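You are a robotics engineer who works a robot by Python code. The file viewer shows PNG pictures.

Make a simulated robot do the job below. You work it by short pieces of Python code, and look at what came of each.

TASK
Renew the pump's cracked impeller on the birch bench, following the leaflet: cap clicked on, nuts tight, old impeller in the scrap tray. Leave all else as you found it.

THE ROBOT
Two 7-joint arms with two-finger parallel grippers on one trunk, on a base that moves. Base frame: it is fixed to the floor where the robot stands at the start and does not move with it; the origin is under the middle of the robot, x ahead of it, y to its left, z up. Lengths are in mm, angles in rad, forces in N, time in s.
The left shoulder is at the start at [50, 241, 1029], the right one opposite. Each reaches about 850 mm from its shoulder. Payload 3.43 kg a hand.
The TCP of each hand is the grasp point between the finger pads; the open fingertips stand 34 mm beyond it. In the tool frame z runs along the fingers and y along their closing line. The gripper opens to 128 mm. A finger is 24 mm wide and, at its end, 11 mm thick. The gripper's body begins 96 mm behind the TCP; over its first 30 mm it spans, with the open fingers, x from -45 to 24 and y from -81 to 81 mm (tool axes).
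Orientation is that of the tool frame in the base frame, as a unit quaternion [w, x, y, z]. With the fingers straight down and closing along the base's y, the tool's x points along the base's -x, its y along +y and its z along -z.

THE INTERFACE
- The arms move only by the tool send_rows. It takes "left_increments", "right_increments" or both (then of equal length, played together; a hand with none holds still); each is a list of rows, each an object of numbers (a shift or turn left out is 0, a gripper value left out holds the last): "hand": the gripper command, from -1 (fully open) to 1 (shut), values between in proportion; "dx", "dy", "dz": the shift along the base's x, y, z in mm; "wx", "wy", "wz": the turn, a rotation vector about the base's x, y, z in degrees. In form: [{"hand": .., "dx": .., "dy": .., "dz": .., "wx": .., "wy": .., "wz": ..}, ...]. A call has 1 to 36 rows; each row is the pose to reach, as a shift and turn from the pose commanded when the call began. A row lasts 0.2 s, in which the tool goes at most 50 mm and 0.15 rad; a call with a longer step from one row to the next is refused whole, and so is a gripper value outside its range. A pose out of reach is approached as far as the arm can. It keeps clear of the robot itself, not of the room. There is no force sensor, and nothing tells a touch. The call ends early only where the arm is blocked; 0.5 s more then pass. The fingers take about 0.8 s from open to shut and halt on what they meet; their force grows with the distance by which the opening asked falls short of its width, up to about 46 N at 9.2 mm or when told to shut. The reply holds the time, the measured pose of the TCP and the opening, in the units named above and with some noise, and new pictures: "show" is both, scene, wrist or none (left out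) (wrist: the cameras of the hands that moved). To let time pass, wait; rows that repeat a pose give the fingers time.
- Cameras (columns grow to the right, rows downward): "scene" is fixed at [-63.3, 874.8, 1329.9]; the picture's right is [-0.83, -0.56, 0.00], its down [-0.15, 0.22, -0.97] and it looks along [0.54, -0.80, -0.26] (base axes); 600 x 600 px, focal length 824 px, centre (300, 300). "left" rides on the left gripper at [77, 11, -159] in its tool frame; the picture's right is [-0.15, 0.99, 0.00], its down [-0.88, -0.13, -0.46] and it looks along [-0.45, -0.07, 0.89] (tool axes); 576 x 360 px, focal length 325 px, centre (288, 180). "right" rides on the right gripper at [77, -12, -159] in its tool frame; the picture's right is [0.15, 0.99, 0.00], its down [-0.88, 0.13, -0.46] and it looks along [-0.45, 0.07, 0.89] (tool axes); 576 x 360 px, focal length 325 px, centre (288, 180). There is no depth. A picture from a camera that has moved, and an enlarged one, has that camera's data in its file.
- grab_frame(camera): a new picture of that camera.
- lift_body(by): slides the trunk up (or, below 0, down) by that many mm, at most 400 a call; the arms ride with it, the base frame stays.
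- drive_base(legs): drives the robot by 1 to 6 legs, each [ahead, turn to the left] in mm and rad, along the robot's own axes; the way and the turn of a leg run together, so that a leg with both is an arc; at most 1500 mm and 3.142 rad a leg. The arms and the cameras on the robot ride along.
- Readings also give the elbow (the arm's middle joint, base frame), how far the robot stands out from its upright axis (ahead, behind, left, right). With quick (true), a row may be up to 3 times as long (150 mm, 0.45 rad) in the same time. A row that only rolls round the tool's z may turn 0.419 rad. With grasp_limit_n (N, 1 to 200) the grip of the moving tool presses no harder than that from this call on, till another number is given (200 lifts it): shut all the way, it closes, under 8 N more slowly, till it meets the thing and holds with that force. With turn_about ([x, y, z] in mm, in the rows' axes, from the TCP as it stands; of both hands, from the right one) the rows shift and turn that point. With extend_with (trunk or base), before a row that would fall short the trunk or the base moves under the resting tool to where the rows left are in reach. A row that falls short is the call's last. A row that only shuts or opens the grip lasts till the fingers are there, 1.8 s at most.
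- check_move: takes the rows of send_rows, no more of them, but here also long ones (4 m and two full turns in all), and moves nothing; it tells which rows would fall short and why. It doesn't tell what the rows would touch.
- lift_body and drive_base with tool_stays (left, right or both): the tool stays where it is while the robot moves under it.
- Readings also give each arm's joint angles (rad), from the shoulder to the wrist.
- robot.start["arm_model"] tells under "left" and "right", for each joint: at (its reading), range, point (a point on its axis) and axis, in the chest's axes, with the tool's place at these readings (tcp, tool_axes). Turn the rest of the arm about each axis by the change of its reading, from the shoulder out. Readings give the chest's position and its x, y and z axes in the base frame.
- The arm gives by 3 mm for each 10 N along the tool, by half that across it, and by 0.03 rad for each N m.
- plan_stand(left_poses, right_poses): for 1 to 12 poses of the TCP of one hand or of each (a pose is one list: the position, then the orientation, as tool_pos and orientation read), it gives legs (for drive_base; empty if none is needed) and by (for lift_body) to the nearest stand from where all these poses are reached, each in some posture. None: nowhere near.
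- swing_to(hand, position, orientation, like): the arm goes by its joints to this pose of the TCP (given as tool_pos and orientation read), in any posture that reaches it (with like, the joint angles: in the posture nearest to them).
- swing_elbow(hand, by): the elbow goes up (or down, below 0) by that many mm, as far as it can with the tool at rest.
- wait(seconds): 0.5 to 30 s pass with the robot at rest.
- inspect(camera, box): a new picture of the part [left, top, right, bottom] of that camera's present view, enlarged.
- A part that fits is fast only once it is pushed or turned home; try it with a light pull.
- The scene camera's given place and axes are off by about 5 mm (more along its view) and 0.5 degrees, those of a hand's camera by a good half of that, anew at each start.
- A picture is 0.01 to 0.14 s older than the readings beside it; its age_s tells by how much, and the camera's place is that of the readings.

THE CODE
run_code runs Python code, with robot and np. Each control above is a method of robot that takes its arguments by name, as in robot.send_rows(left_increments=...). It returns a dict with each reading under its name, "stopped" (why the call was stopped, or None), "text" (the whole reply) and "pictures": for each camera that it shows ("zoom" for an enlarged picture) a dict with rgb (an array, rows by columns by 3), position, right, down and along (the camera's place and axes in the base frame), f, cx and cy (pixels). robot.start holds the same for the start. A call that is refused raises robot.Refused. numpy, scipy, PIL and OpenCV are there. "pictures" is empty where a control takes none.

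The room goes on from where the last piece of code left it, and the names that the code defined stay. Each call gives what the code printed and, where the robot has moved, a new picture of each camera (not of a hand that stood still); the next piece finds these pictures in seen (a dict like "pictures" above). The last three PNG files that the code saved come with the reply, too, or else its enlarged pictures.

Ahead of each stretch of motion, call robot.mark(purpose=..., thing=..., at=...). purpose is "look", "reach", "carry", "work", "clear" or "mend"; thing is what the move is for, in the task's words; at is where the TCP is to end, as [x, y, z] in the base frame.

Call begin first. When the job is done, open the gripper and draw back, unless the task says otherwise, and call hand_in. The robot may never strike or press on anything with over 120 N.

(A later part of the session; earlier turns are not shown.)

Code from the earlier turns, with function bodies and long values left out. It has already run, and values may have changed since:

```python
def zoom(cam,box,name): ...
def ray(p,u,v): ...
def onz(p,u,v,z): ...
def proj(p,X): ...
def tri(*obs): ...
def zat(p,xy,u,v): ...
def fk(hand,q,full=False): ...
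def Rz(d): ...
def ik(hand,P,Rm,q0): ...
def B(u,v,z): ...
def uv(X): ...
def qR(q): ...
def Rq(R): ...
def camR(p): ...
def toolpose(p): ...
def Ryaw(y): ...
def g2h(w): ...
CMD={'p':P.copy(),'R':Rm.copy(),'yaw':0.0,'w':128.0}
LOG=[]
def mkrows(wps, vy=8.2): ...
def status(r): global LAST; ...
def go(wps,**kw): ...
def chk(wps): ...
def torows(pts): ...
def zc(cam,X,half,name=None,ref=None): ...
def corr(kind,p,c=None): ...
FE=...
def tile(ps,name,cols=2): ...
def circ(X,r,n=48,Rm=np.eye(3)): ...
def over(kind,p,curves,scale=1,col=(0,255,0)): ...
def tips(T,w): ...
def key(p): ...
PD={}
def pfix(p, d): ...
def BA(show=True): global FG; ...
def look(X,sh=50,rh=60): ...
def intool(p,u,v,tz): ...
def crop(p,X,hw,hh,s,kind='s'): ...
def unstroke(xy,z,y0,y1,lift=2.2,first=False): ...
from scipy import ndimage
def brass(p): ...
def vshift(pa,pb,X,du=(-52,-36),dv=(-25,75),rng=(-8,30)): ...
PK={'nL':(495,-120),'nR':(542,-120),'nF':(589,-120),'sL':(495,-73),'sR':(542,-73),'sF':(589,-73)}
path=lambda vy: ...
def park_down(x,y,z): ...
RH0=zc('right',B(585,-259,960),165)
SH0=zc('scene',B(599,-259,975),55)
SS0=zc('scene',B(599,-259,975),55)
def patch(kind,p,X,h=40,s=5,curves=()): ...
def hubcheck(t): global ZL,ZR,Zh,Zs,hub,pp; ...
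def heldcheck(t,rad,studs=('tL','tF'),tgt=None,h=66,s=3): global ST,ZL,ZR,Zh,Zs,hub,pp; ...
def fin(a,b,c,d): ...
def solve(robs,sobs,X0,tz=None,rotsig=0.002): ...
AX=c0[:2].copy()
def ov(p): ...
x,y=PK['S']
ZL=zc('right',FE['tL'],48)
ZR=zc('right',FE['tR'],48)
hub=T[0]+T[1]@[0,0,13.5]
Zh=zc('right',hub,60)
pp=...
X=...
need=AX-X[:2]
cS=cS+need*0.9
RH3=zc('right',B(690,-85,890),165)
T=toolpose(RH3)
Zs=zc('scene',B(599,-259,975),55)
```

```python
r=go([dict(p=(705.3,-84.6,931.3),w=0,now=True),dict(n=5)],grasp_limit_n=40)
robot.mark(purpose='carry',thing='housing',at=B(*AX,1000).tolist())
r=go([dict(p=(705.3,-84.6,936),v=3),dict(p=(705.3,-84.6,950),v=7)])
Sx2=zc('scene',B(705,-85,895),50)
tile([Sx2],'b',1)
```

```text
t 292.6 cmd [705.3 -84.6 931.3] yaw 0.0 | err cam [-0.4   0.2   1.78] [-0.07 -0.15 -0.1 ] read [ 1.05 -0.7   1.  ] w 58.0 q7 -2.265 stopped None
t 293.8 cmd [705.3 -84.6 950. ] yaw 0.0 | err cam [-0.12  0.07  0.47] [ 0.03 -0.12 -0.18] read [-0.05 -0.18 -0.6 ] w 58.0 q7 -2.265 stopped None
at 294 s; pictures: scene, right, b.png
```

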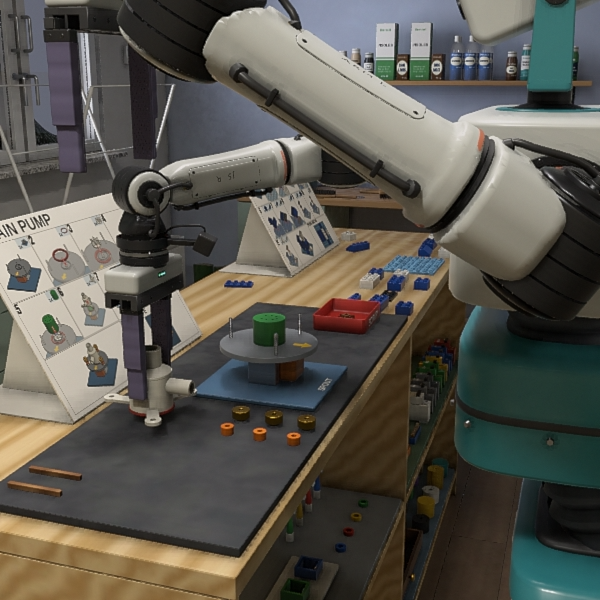

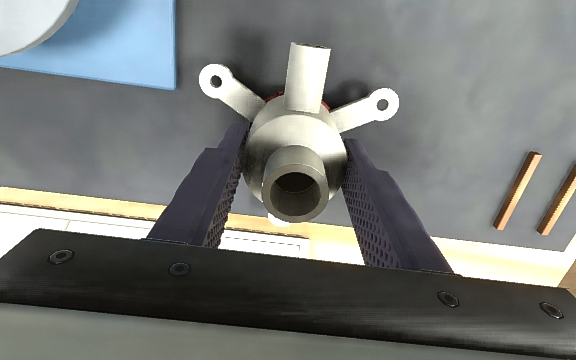

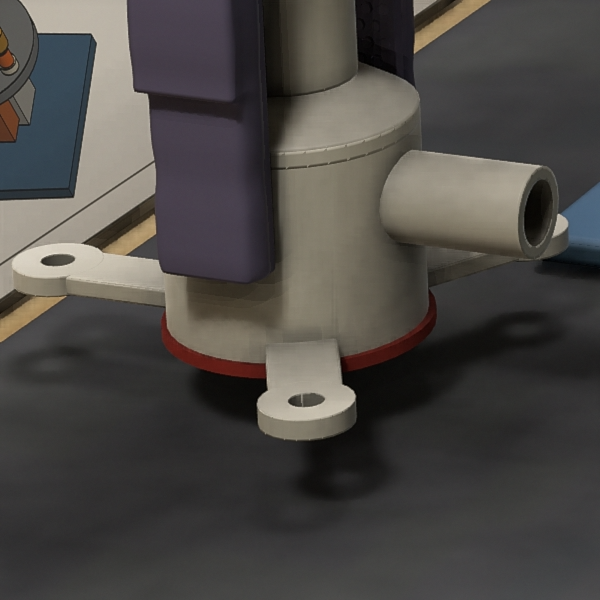

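```python
cH=np.array([598.9,-258.8])
r=go([dict(p=(704,-87,985),v=20),dict(p=(692,-105,1035),v=26),dict(p=(665,-148,1058),v=26),dict(p=(615,-232,1060),v=26),dict(p=(602,-254,1058),v=14),dict(p=(cH[0],cH[1],1053),v=5),dict(p=(cH[0],cH[1],1043),v=4),dict(n=2)])
def lugcheck():
    global pp,ZZ,Zs,LG
    T=toolpose(zc('right',FE['tL'],48));LG={}
    for n in('tL','tR','tF'):
        d=uv(FE[n]);LG[n]=B(d[0],d[1],uv(T[0])[2]-52.3)
    ZZ={n:zc('right',(LG[n]+FE[n])/2,48) for n in('tL','tR')};Zs=zc('scene',B(599,-259,975),50)
    pp=[patch('r',ZZ[n],LG[n],h=100,s=2,curves=[circ(LG[n],3.75),circ(LG[n],10.3),circ(FE[n],2)]) for n in('tL','tR')]
    pp+=[(np.zeros((400,400,3),np.uint8),None)]
    pp+=[patch('s',Zs,LG[n],h=50,s=4,curves=[circ(LG[n],3.75),circ(FE[n],2)]) for n in('tL','tR','tF')]
    tile([a for a,b in pp],'a',3)
lugcheck()
tile([over('s',Zs,[],2)],'b',1)
```

```text
t 298.1 cmd [ 598.9 -258.8 1043. ] yaw 0.0 | err cam [-2.12  1.17 -1.28] [-0.05 -0.1  -0.05] read [-1.57 -0.28 -1.3 ] w 58.0 q7 -2.22 stopped None
at 298 s; pictures: scene, right, a.png, b.png
```

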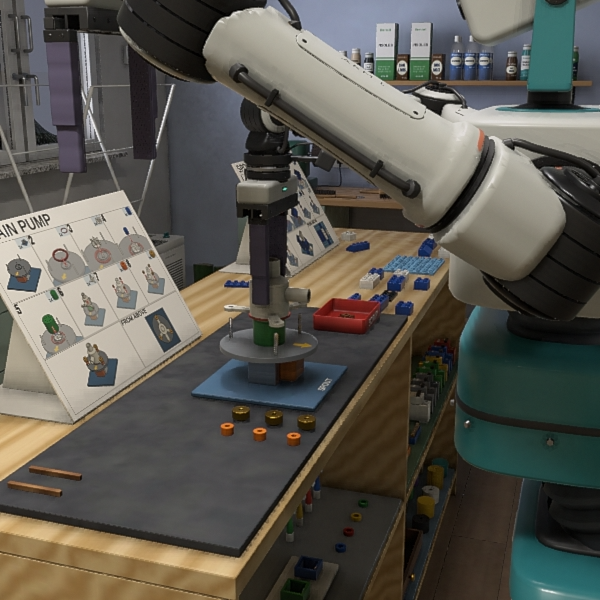

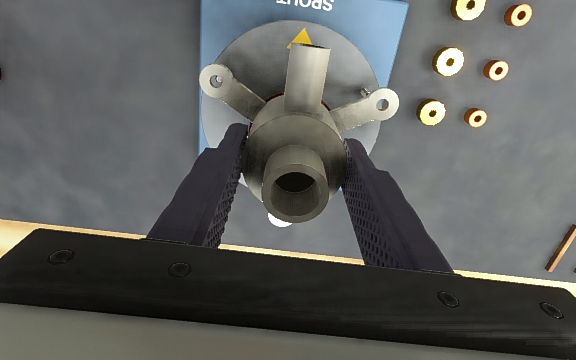

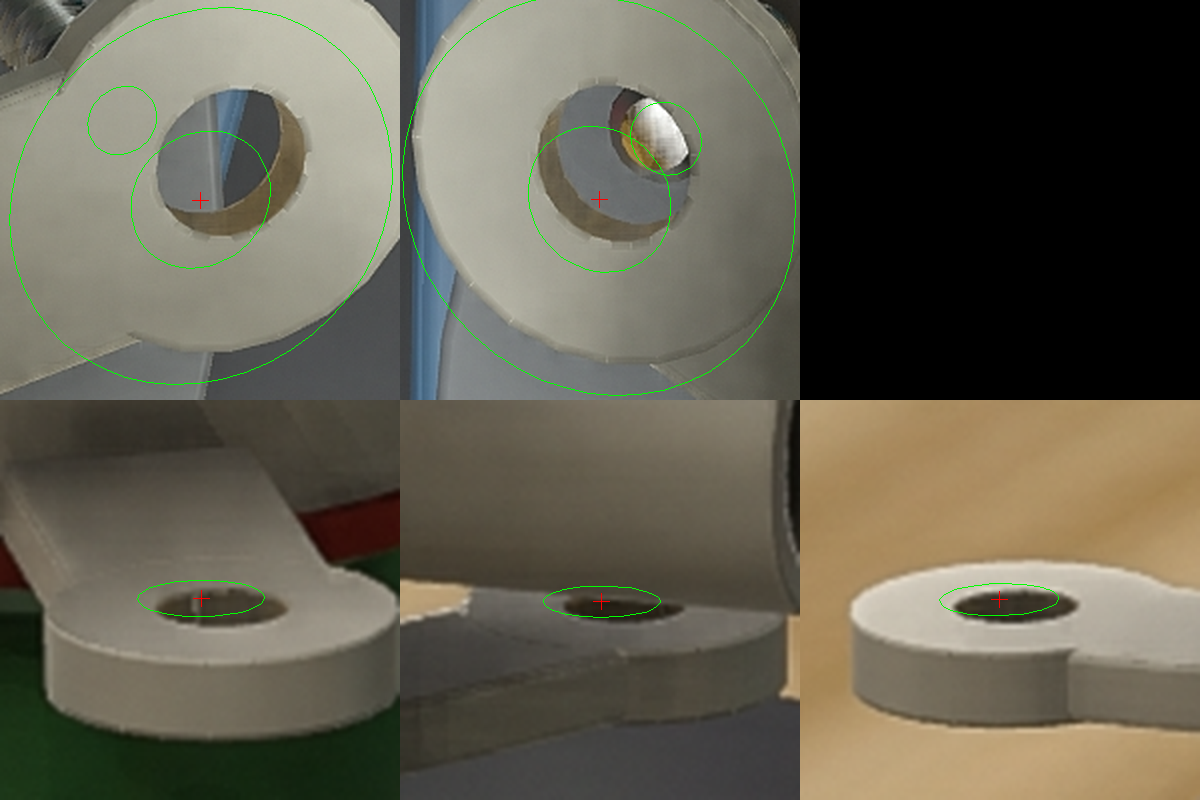

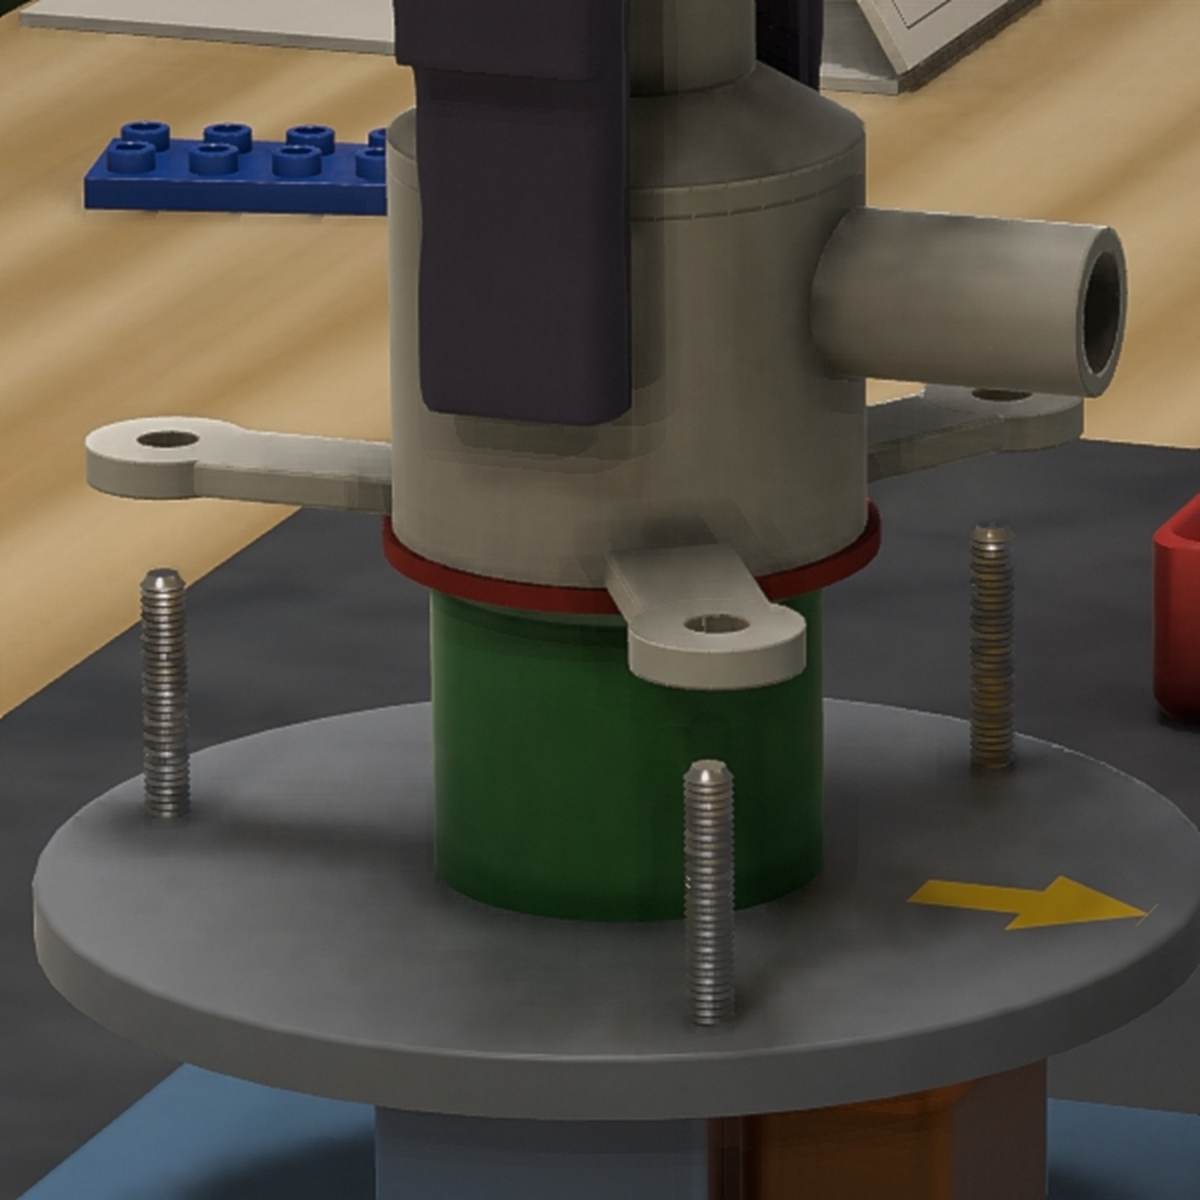

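```python
cH=cH+[1.9,-1.8]
r=go([dict(p=(cH[0],cH[1],1042),n=2),dict(n=1),dict(p=(cH[0],cH[1],1032),v=2),dict(n=1)])
lugcheck()
tile([over('s',Zs,[],2)],'b',1)
```

```text
t 300.0 cmd [ 600.8 -260.6 1032. ] yaw 0.0 | err cam [-1.18  1.4   5.64] [ 0.31  0.17 -0.14] read [ 0.41 -0.53  4.8 ] w 58.0 q7 -2.241 stopped None
at 300 s; pictures: scene, right, a.png, b.png
```

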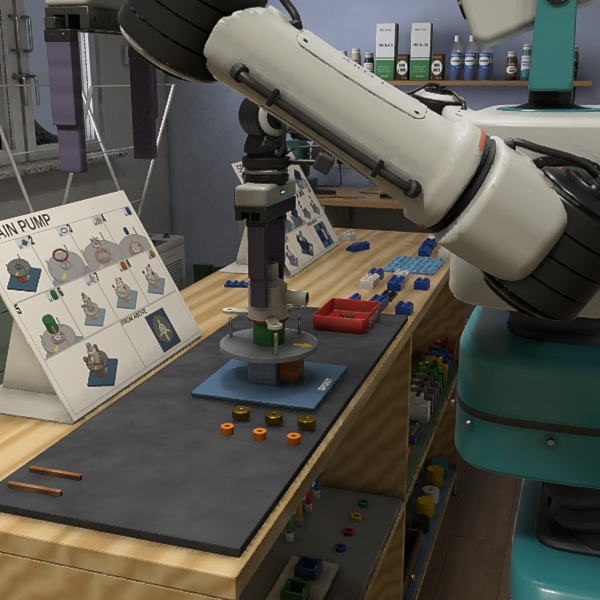

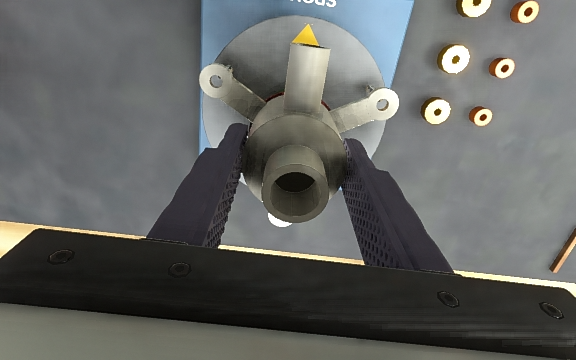

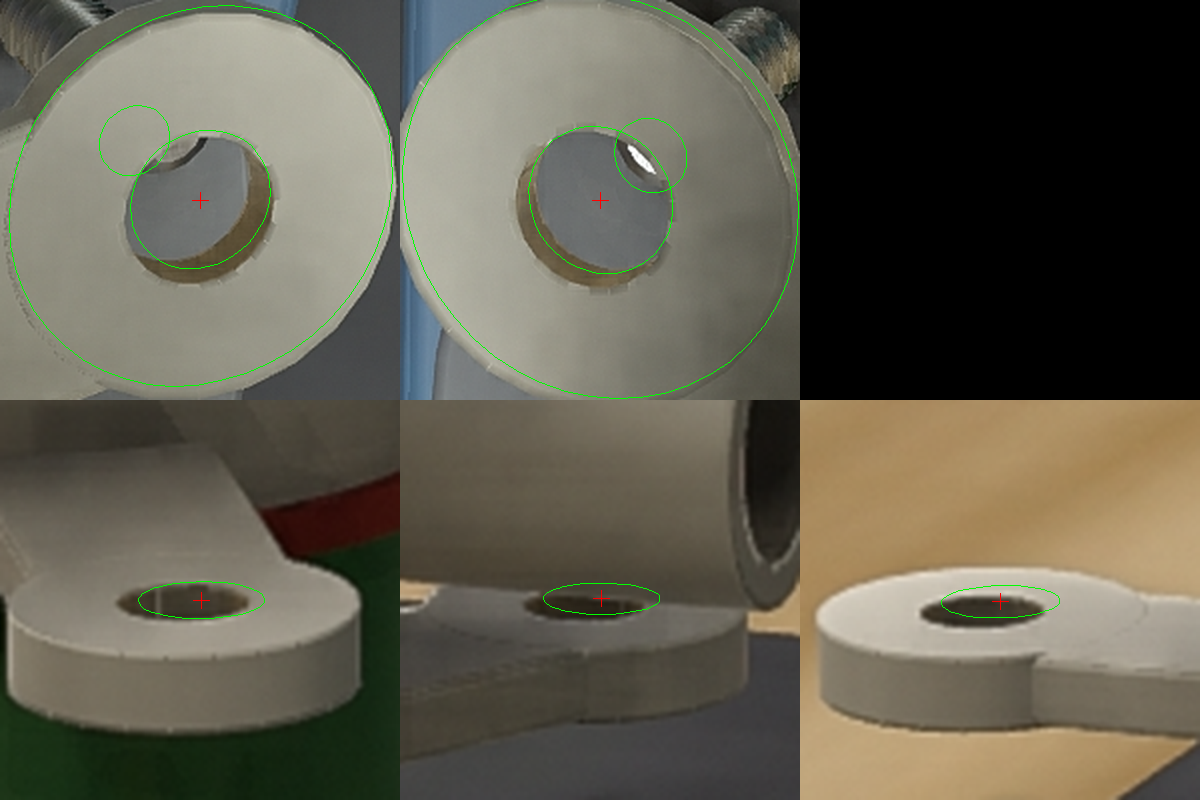

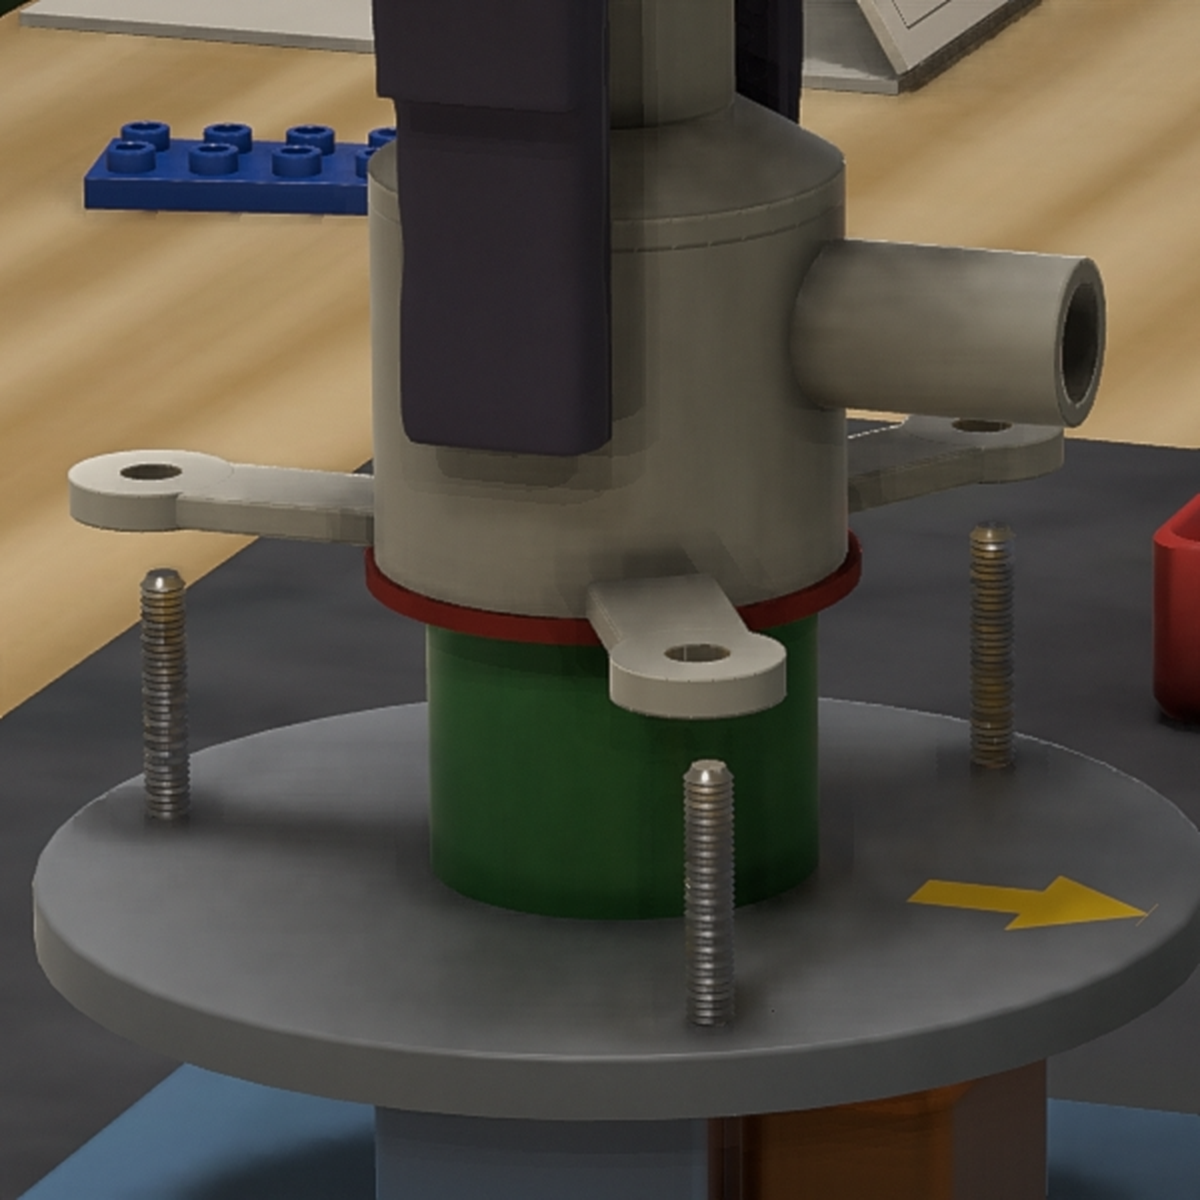

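```python
robot.mark(purpose='mend',thing='housing',at=B(cH[0]-0.6,cH[1]+0.3,1040).tolist())
cH=cH+[-0.6,0.3]
r=go([dict(p=(cH[0]+0.3,cH[1],1038),v=3),dict(p=(cH[0],cH[1],1040.5),v=1.5),dict(n=2)])
lugcheck()
tile([over('s',Zs,[],2)],'b',1)
```

```text
t 301.5 cmd [ 600.2 -260.3 1040.5] yaw 0.0 | err cam [-0.44 -0.21 -1.34] [-0.   -0.12 -0.13] read [-0.44  0.63 -1.2 ] w 58.0 q7 -2.232 stopped None
at 302 s; pictures: scene, a.png, b.png
```

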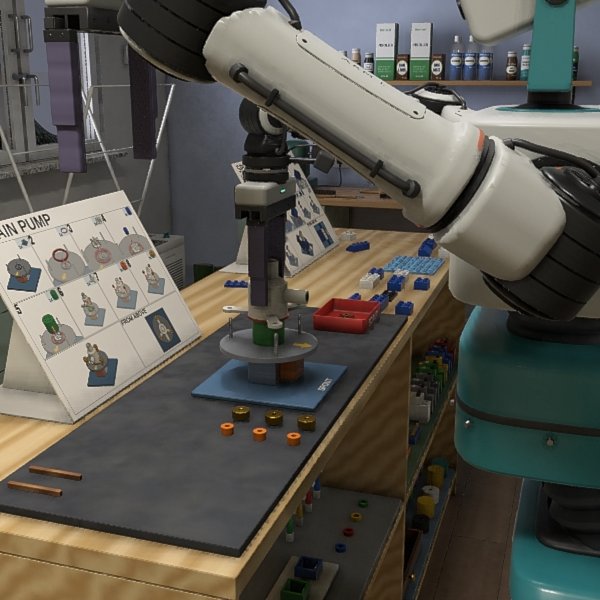

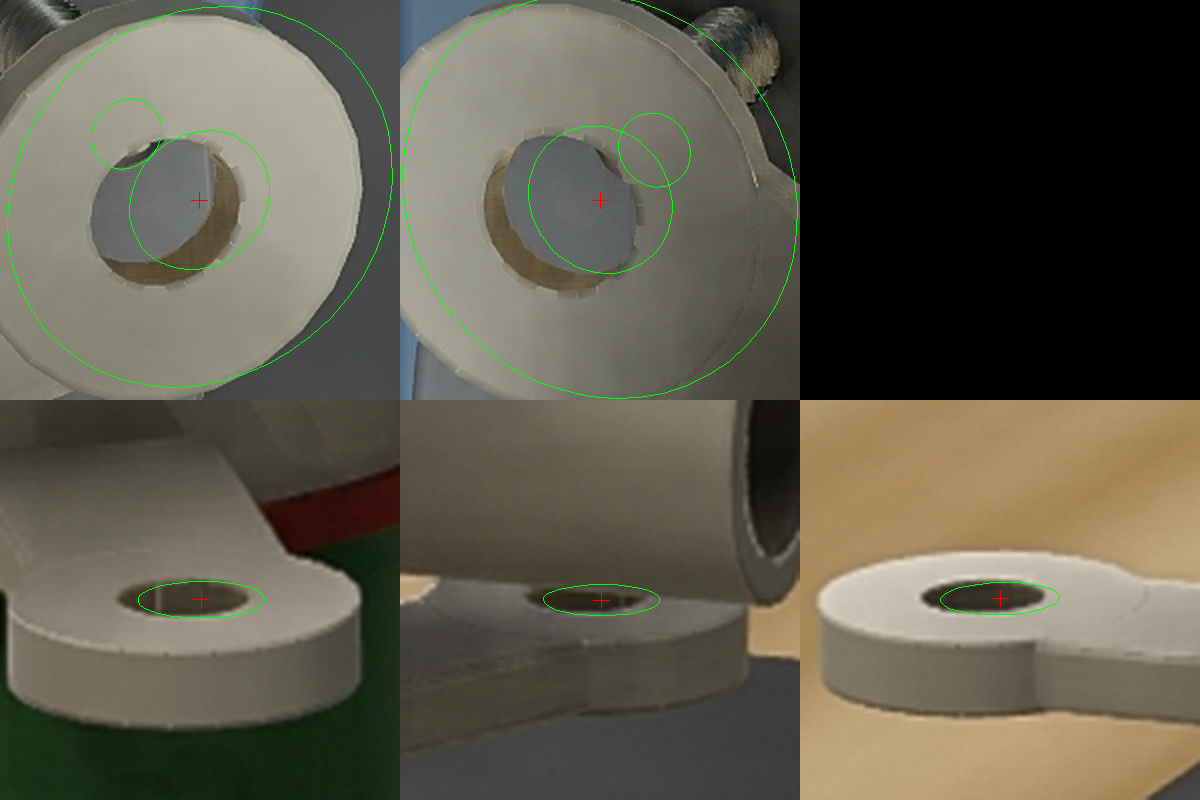

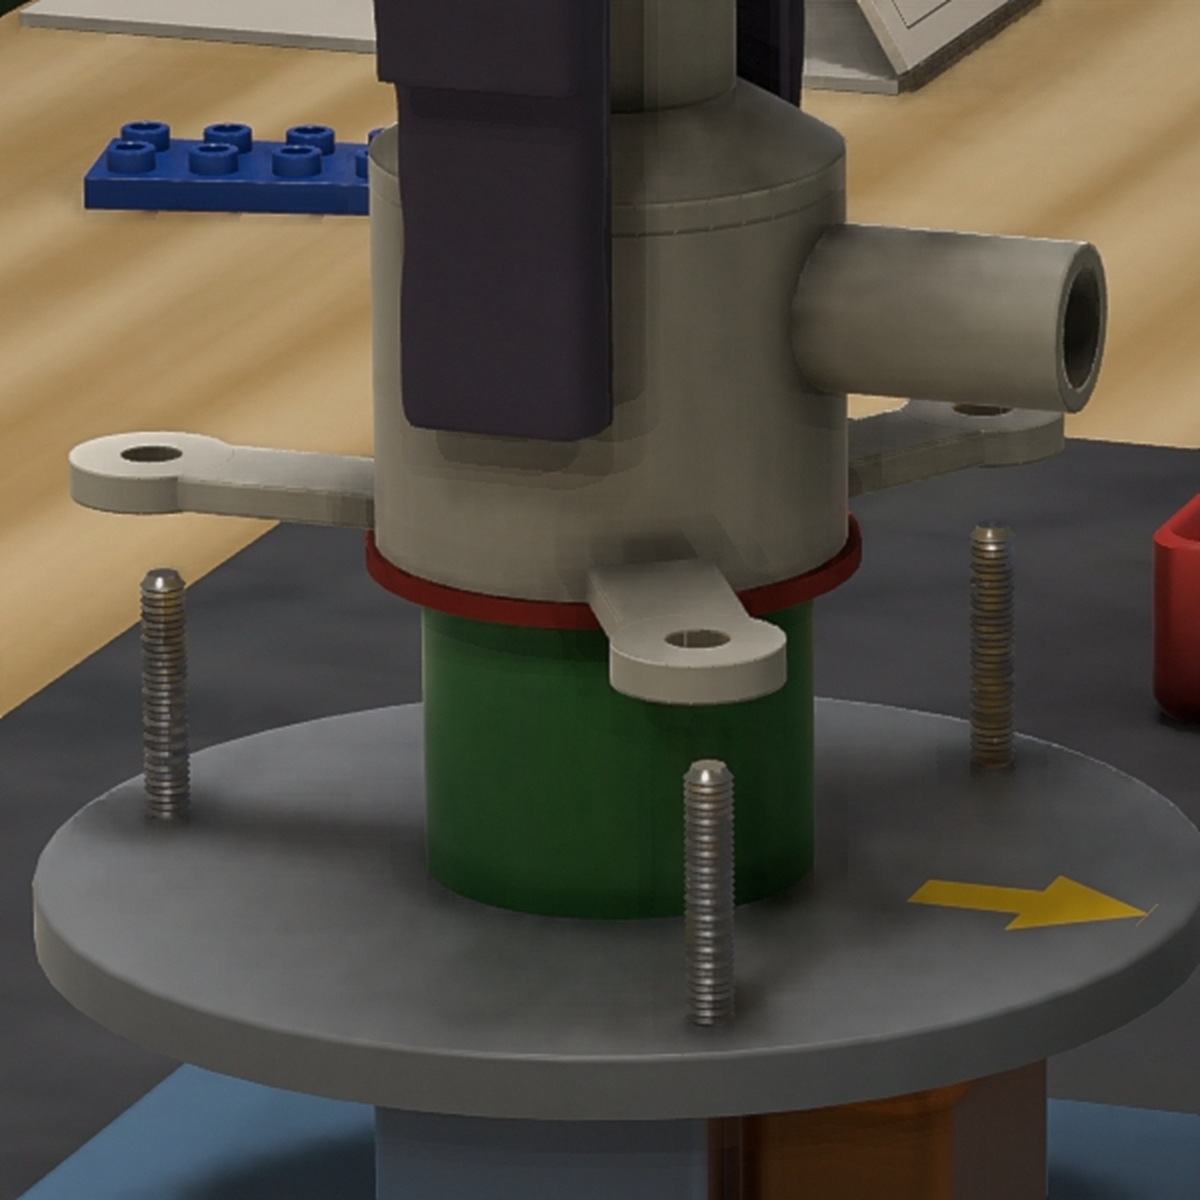

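```python
q0_=corr('r',pfix(RH0,PD[key(RH0)]))
AR=onz(q0_,646/2,14.5/2,939.5);print(uv(AR))
ZA=zc('right',AR,48);ZLc=zc('left',(FE['tL']+LG['tL'])/2,48);ZFc=zc('left',(FE['tF']+LG['tF'])/2,48)
pa=[patch('r',RH0,AR,h=20,s=10),patch('r',ZA,AR,h=50,s=4),patch('l',ZLc,FE['tL'],h=40,s=5,curves=[circ(FE['tL'],2)]),patch('l',ZLc,LG['tL'],h=40,s=5,curves=[circ(LG['tL'],4)]),patch('l',ZFc,FE['tF'],h=40,s=5,curves=[circ(FE['tF'],2)]),patch('l',ZFc,LG['tF'],h=40,s=5,curves=[circ(LG['tF'],4)])]
tile([a for a,b in pa],'a',3)
```

```text
[ 529.43 -258.88  939.5 ]
at 302 s; pictures: a.png
```

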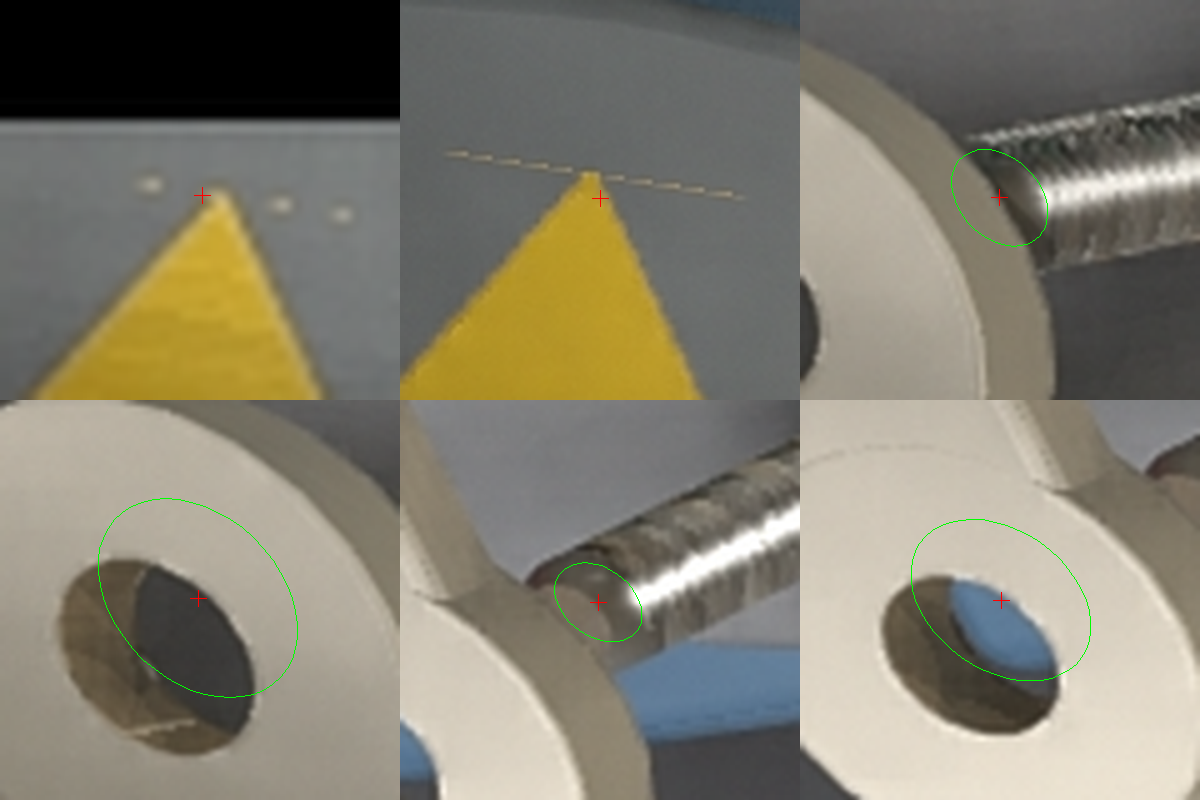

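```python
AR=B(529.25,-258.45,939.5)
cH=cH+[-1.3,0.9]
r=go([dict(p=(cH[0],cH[1],1040.3),n=2),dict(n=2)])
def lug2():
    global pa,ZA
    lugcheck();ZA=zc('right',AR,48);pa=patch('r',ZA,AR,h=50,s=4)
    ims=[a for a,b in pp];ims[2]=pa[0];tile(ims,'a',3)
    tile([over('s',Zs,[],2)[400:1000]],'b',1)
lug2()
```

```text
t 302.4 cmd [ 598.9 -259.4 1040.3] yaw 0.0 | err cam [ 0.24 -0.1  -1.61] [ 0.04 -0.14 -0.14] read [ 0.99 -0.52 -1.  ] w 58.0 q7 -2.227 stopped None
at 302 s; pictures: scene, a.png, b.png
```

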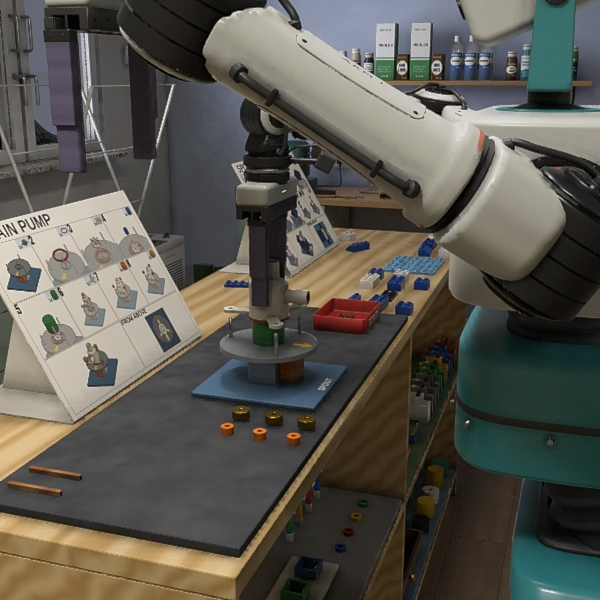

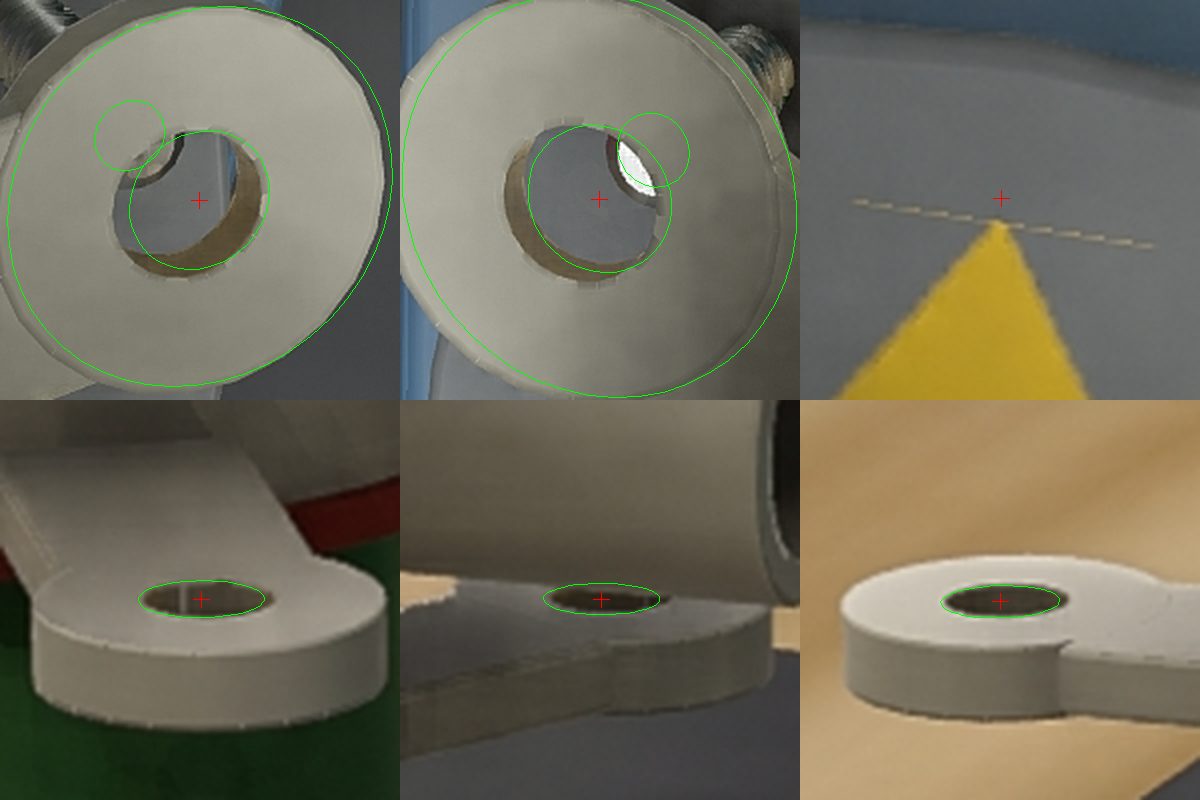

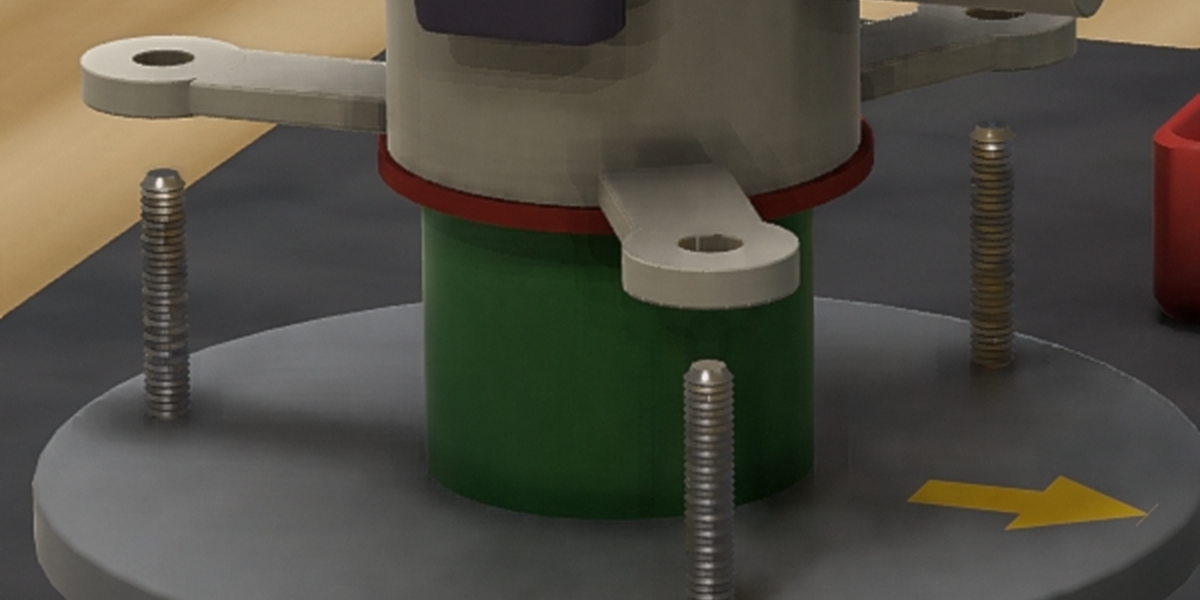

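```python
robot.mark(purpose='carry',thing='housing',at=B(*AX,1000).tolist())
cH=np.array([599.4,-259.0])
r=go([dict(p=(cH[0],cH[1],1039.3),n=1),dict(p=(cH[0],cH[1],1034.5),v=1.2),dict(n=1)])
lug2()
```

```text
t 303.8 cmd [ 599.4 -259.  1034.5] yaw 0.0 | err cam [-3.32 -0.52 -0.93] [-0.08 -0.07 -0.07] read [-1.25 -1.57 -0.1 ] w 58.0 q7 -2.224 stopped None
at 304 s; pictures: scene, right, a.png, b.png
```

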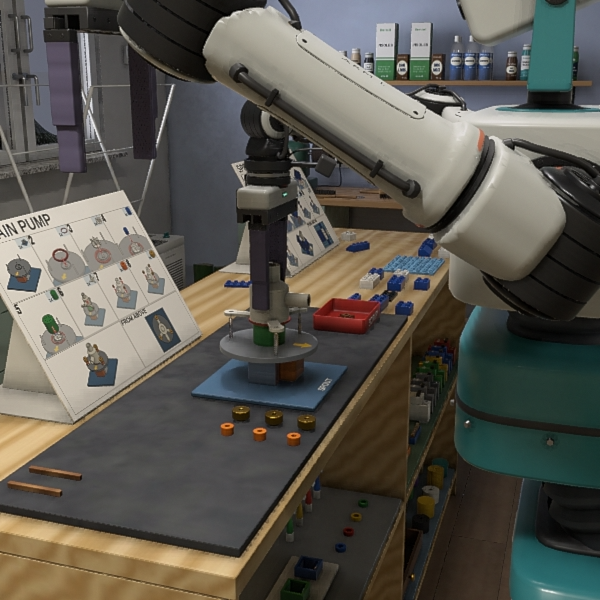

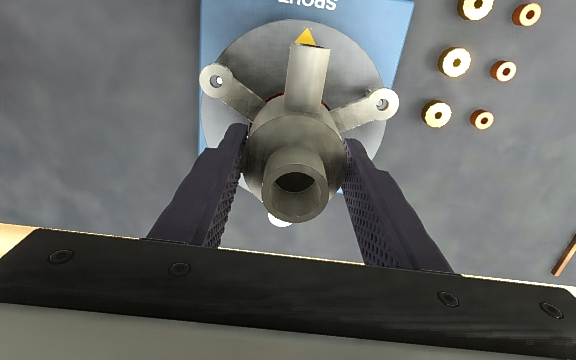

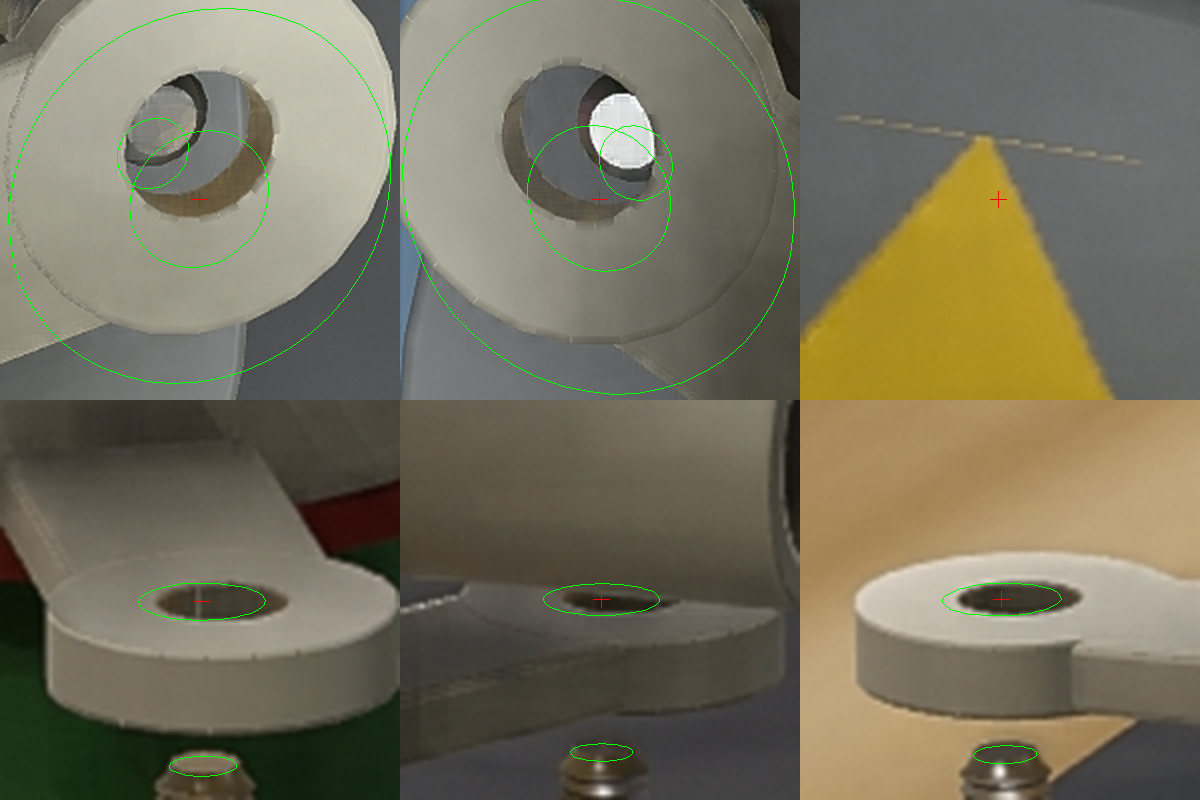

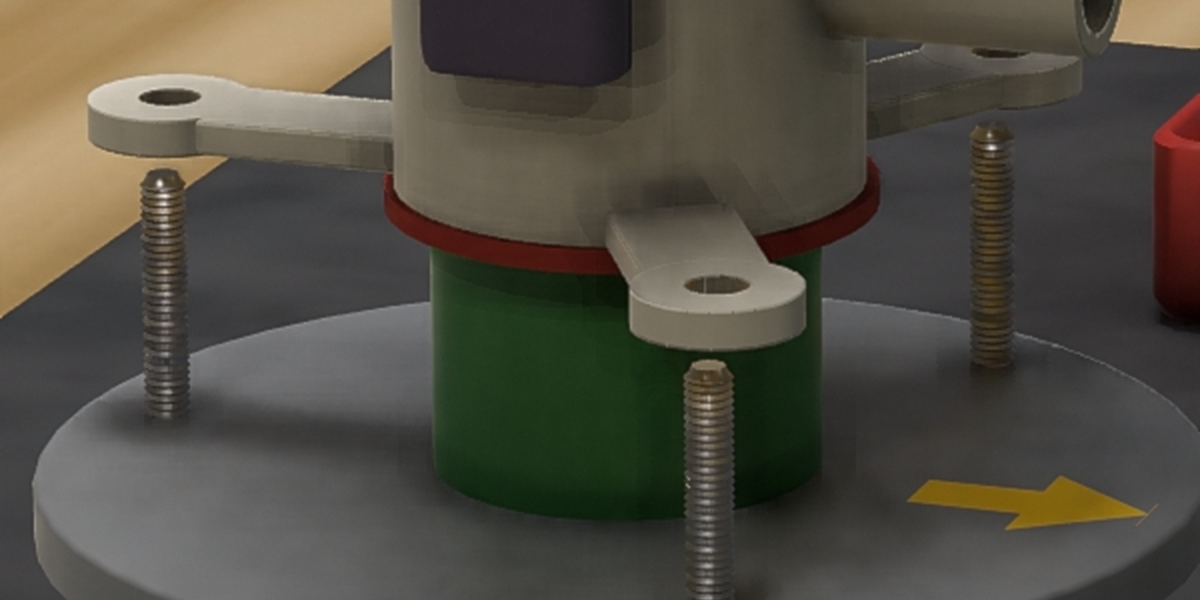

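```python
cH=cH+[0.7,0.45]
r=go([dict(p=(cH[0],cH[1],1031),v=1.3),dict(p=(cH[0],cH[1],1024),v=1.5)])
assert abs(LOG[-1][0][2]+LOG[-1][2][2]-2*1024)/2<2.5
r=go([dict(p=(cH[0]-0.3,cH[1]-0.1,1005),v=4),dict(p=(cH[0]-0.3,cH[1]-0.1,998.8),v=1.6),dict(n=1)])
Zs=zc('scene',B(599,-259,975),55);Zr=zc('right',B(585,-259,960),165)
tile([SH0,Zs,RH0,Zr],'b')
```

```text
t 305.7 cmd [ 600.1  -258.55 1024.  ] yaw 0.0 | err cam [-1.55 -0.24 -0.19] [-0.05 -0.17 -0.12] read [-1.73  0.21 -0.7 ] w 58.0 q7 -2.22 stopped None
t 307.8 cmd [ 599.8  -258.65  998.8 ] yaw 0.0 | err cam [-1.54 -0.95  0.46] [ 0.01 -0.19 -0.16] read [-0.89 -1.82  1.  ] w 58.0 q7 -2.218 stopped None
at 308 s; pictures: scene, right, b.png
```

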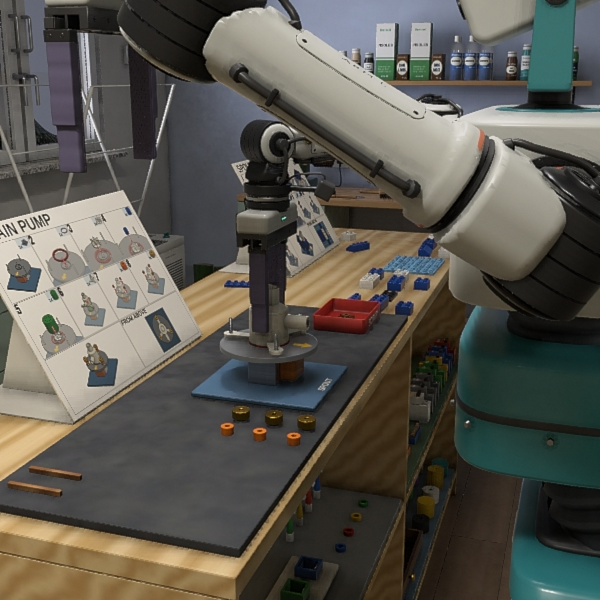

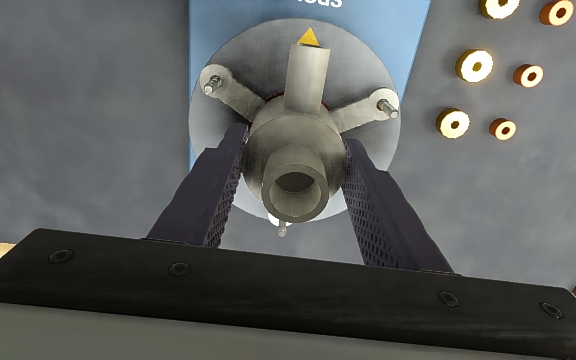

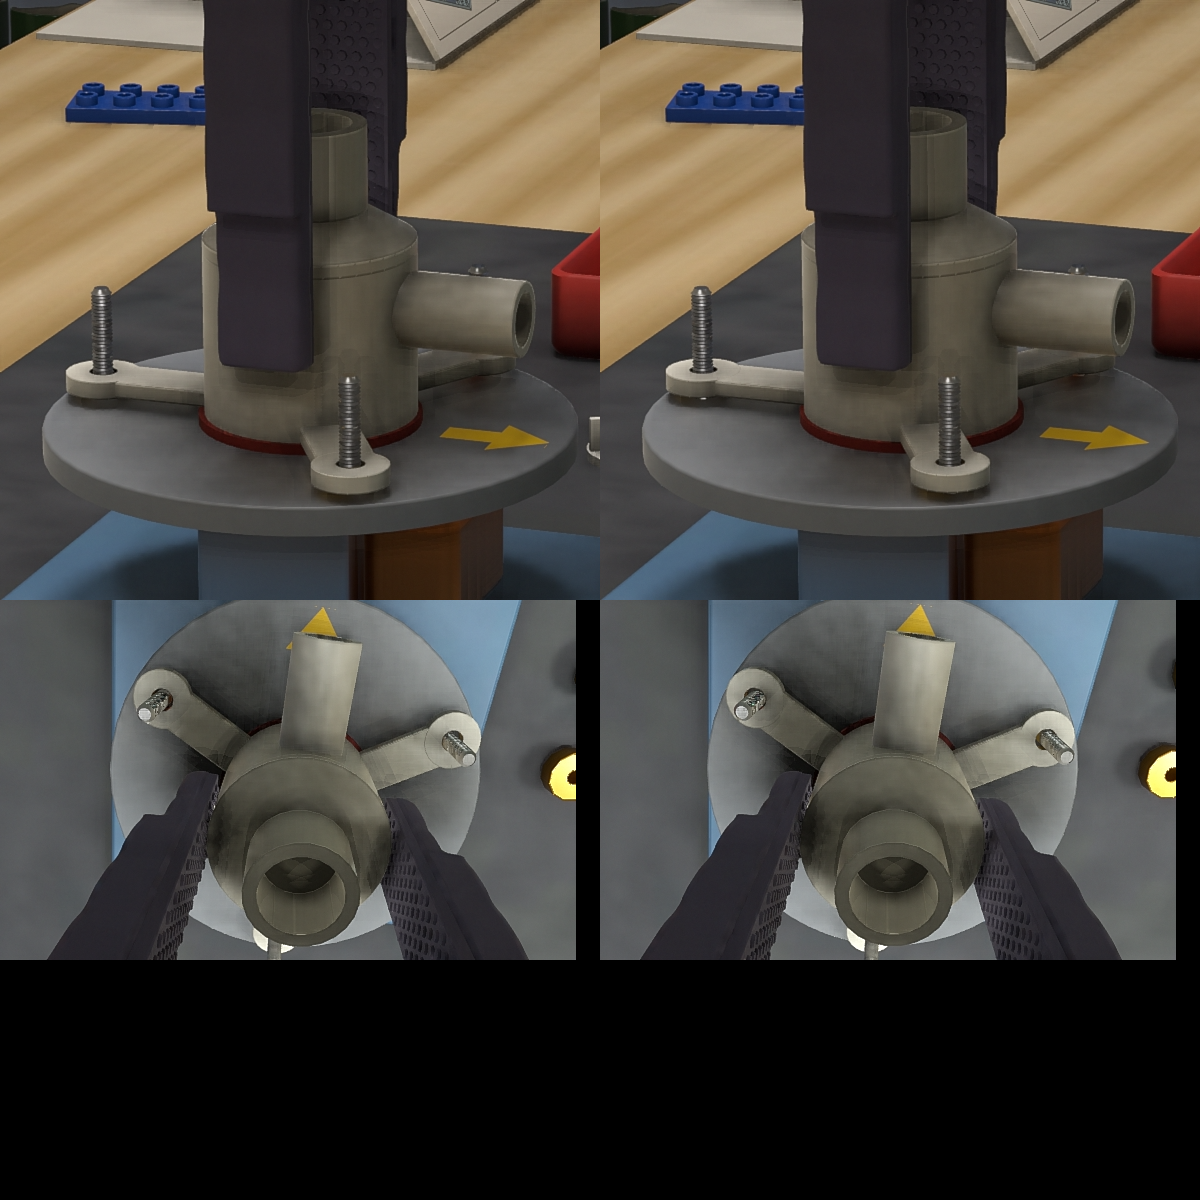

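```python
def fitc(kind,p,X,curves,R=22,sig=1.0):
    q=corr(kind,p);a=p['rgb'].astype(float)
    gx=ndimage.gaussian_filter(a,(sig,sig,0),order=(0,1,0));gy=ndimage.gaussian_filter(a,(sig,sig,0),order=(1,0,0))
    pts=[];nr=[]
    for c in curves:
        px=proj(q,c);t=np.gradient(px,axis=0);n=np.c_[t[:,1],-t[:,0]];n/=np.linalg.norm(n,axis=1)[:,None];pts.append(px);nr.append(n)
    pts=np.vstack(pts);nr=np.vstack(nr)
    def sc(ds):
        xy=pts[None]+ds[:,None];co=[xy[...,1].ravel(),xy[...,0].ravel()];tot=0
        for k in range(3):
            g=ndimage.map_coordinates(gx[...,k],co,order=1).reshape(len(ds),-1)*nr[:,0]+ndimage.map_coordinates(gy[...,k],co,order=1).reshape(len(ds),-1)*nr[:,1]
            tot=tot+g*g
        return (tot**0.25).mean(1)
    g=np.mgrid[-R:R+1,-R:R+1].reshape(2,-1).T.astype(float);d=g[np.argmax(sc(g))]
    g=d+np.mgrid[-4:5,-4:5].reshape(2,-1).T/4;d=g[np.argmax(sc(g))]
    return proj(q,X)+d,d
def show(kind,p,X,curves,d,h,s):
    q=dict(p);q['cx']=p['cx']+d[0];q['cy']=p['cy']+d[1]
    return patch(kind,q,X,h=h,s=s,curves=curves)[0]
def find_part(tz,radii,name='a'):
    # where a round part's top lies in the tool frame, given its depth
    T=toolpose(robot.grab_frame(camera='right')['pictures']['right']);X=T[0]+T[1]@[0,0,tz]
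    p=zc('right',X,60);cv=[circ(X,a) for a in radii]
    px,d=fitc('r',p,X,cv,R=30)
    t=intool(p,*px,tz);off=uv(Ryaw(CMD['yaw'])@[t[0],t[1],0])[:2]
    print('part in tool',t,'offset',off)
    return off,show('r',p,X,cv,d,130,2)
robot.mark(purpose='clear',thing='housing',at=B(*AX,1065).tolist())
r=go([dict(w=76)])
Zs=zc('scene',B(599,-259,975),55)
x,y=PK['sF'];x-=0.5
robot.mark(purpose='reach',thing='far spacer',at=B(x,y,907.3).tolist())
r=go([dict(p=(cH[0],cH[1],1062),v=20),dict(p=(597,-225,1074),v=30,yaw=-12,w=65),dict(p=(591,-125,1030),v=30,yaw=-50,w=35),dict(p=(x,y-3,965),v=26,yaw=-82,w=27),dict(p=(x,y,940),v=13,yaw=-90),dict(p=(x,y,922),v=7),dict(n=1)])
off,im=find_part(40.3,[8.4,3.7])
Zs2=zc('scene',B(599,-259,975),55)
tile([im,Zs2],'a')
```

```text
t 309.1 cmd [ 599.8  -258.65  998.8 ] yaw 0.0 | err cam [-1.63 -1.55 -0.62] [-0.04 -0.14 -0.1 ] read [-0.15 -0.68 -0.3 ] w 76.0 q7 -2.218 stopped None
t 313.7 cmd [588.5 -73.  922. ] yaw -90.0 | err cam [-2.81  0.13 -1.71] [-0.05 -0.12 -0.03] read [-1.16 -0.33 -1.8 ] w 27.1 q7 -0.278 stopped None
part in tool [-0.08  0.48 40.3 ] offset [ 0.48 -0.08]
at 314 s; pictures: scene, right, a.png
```

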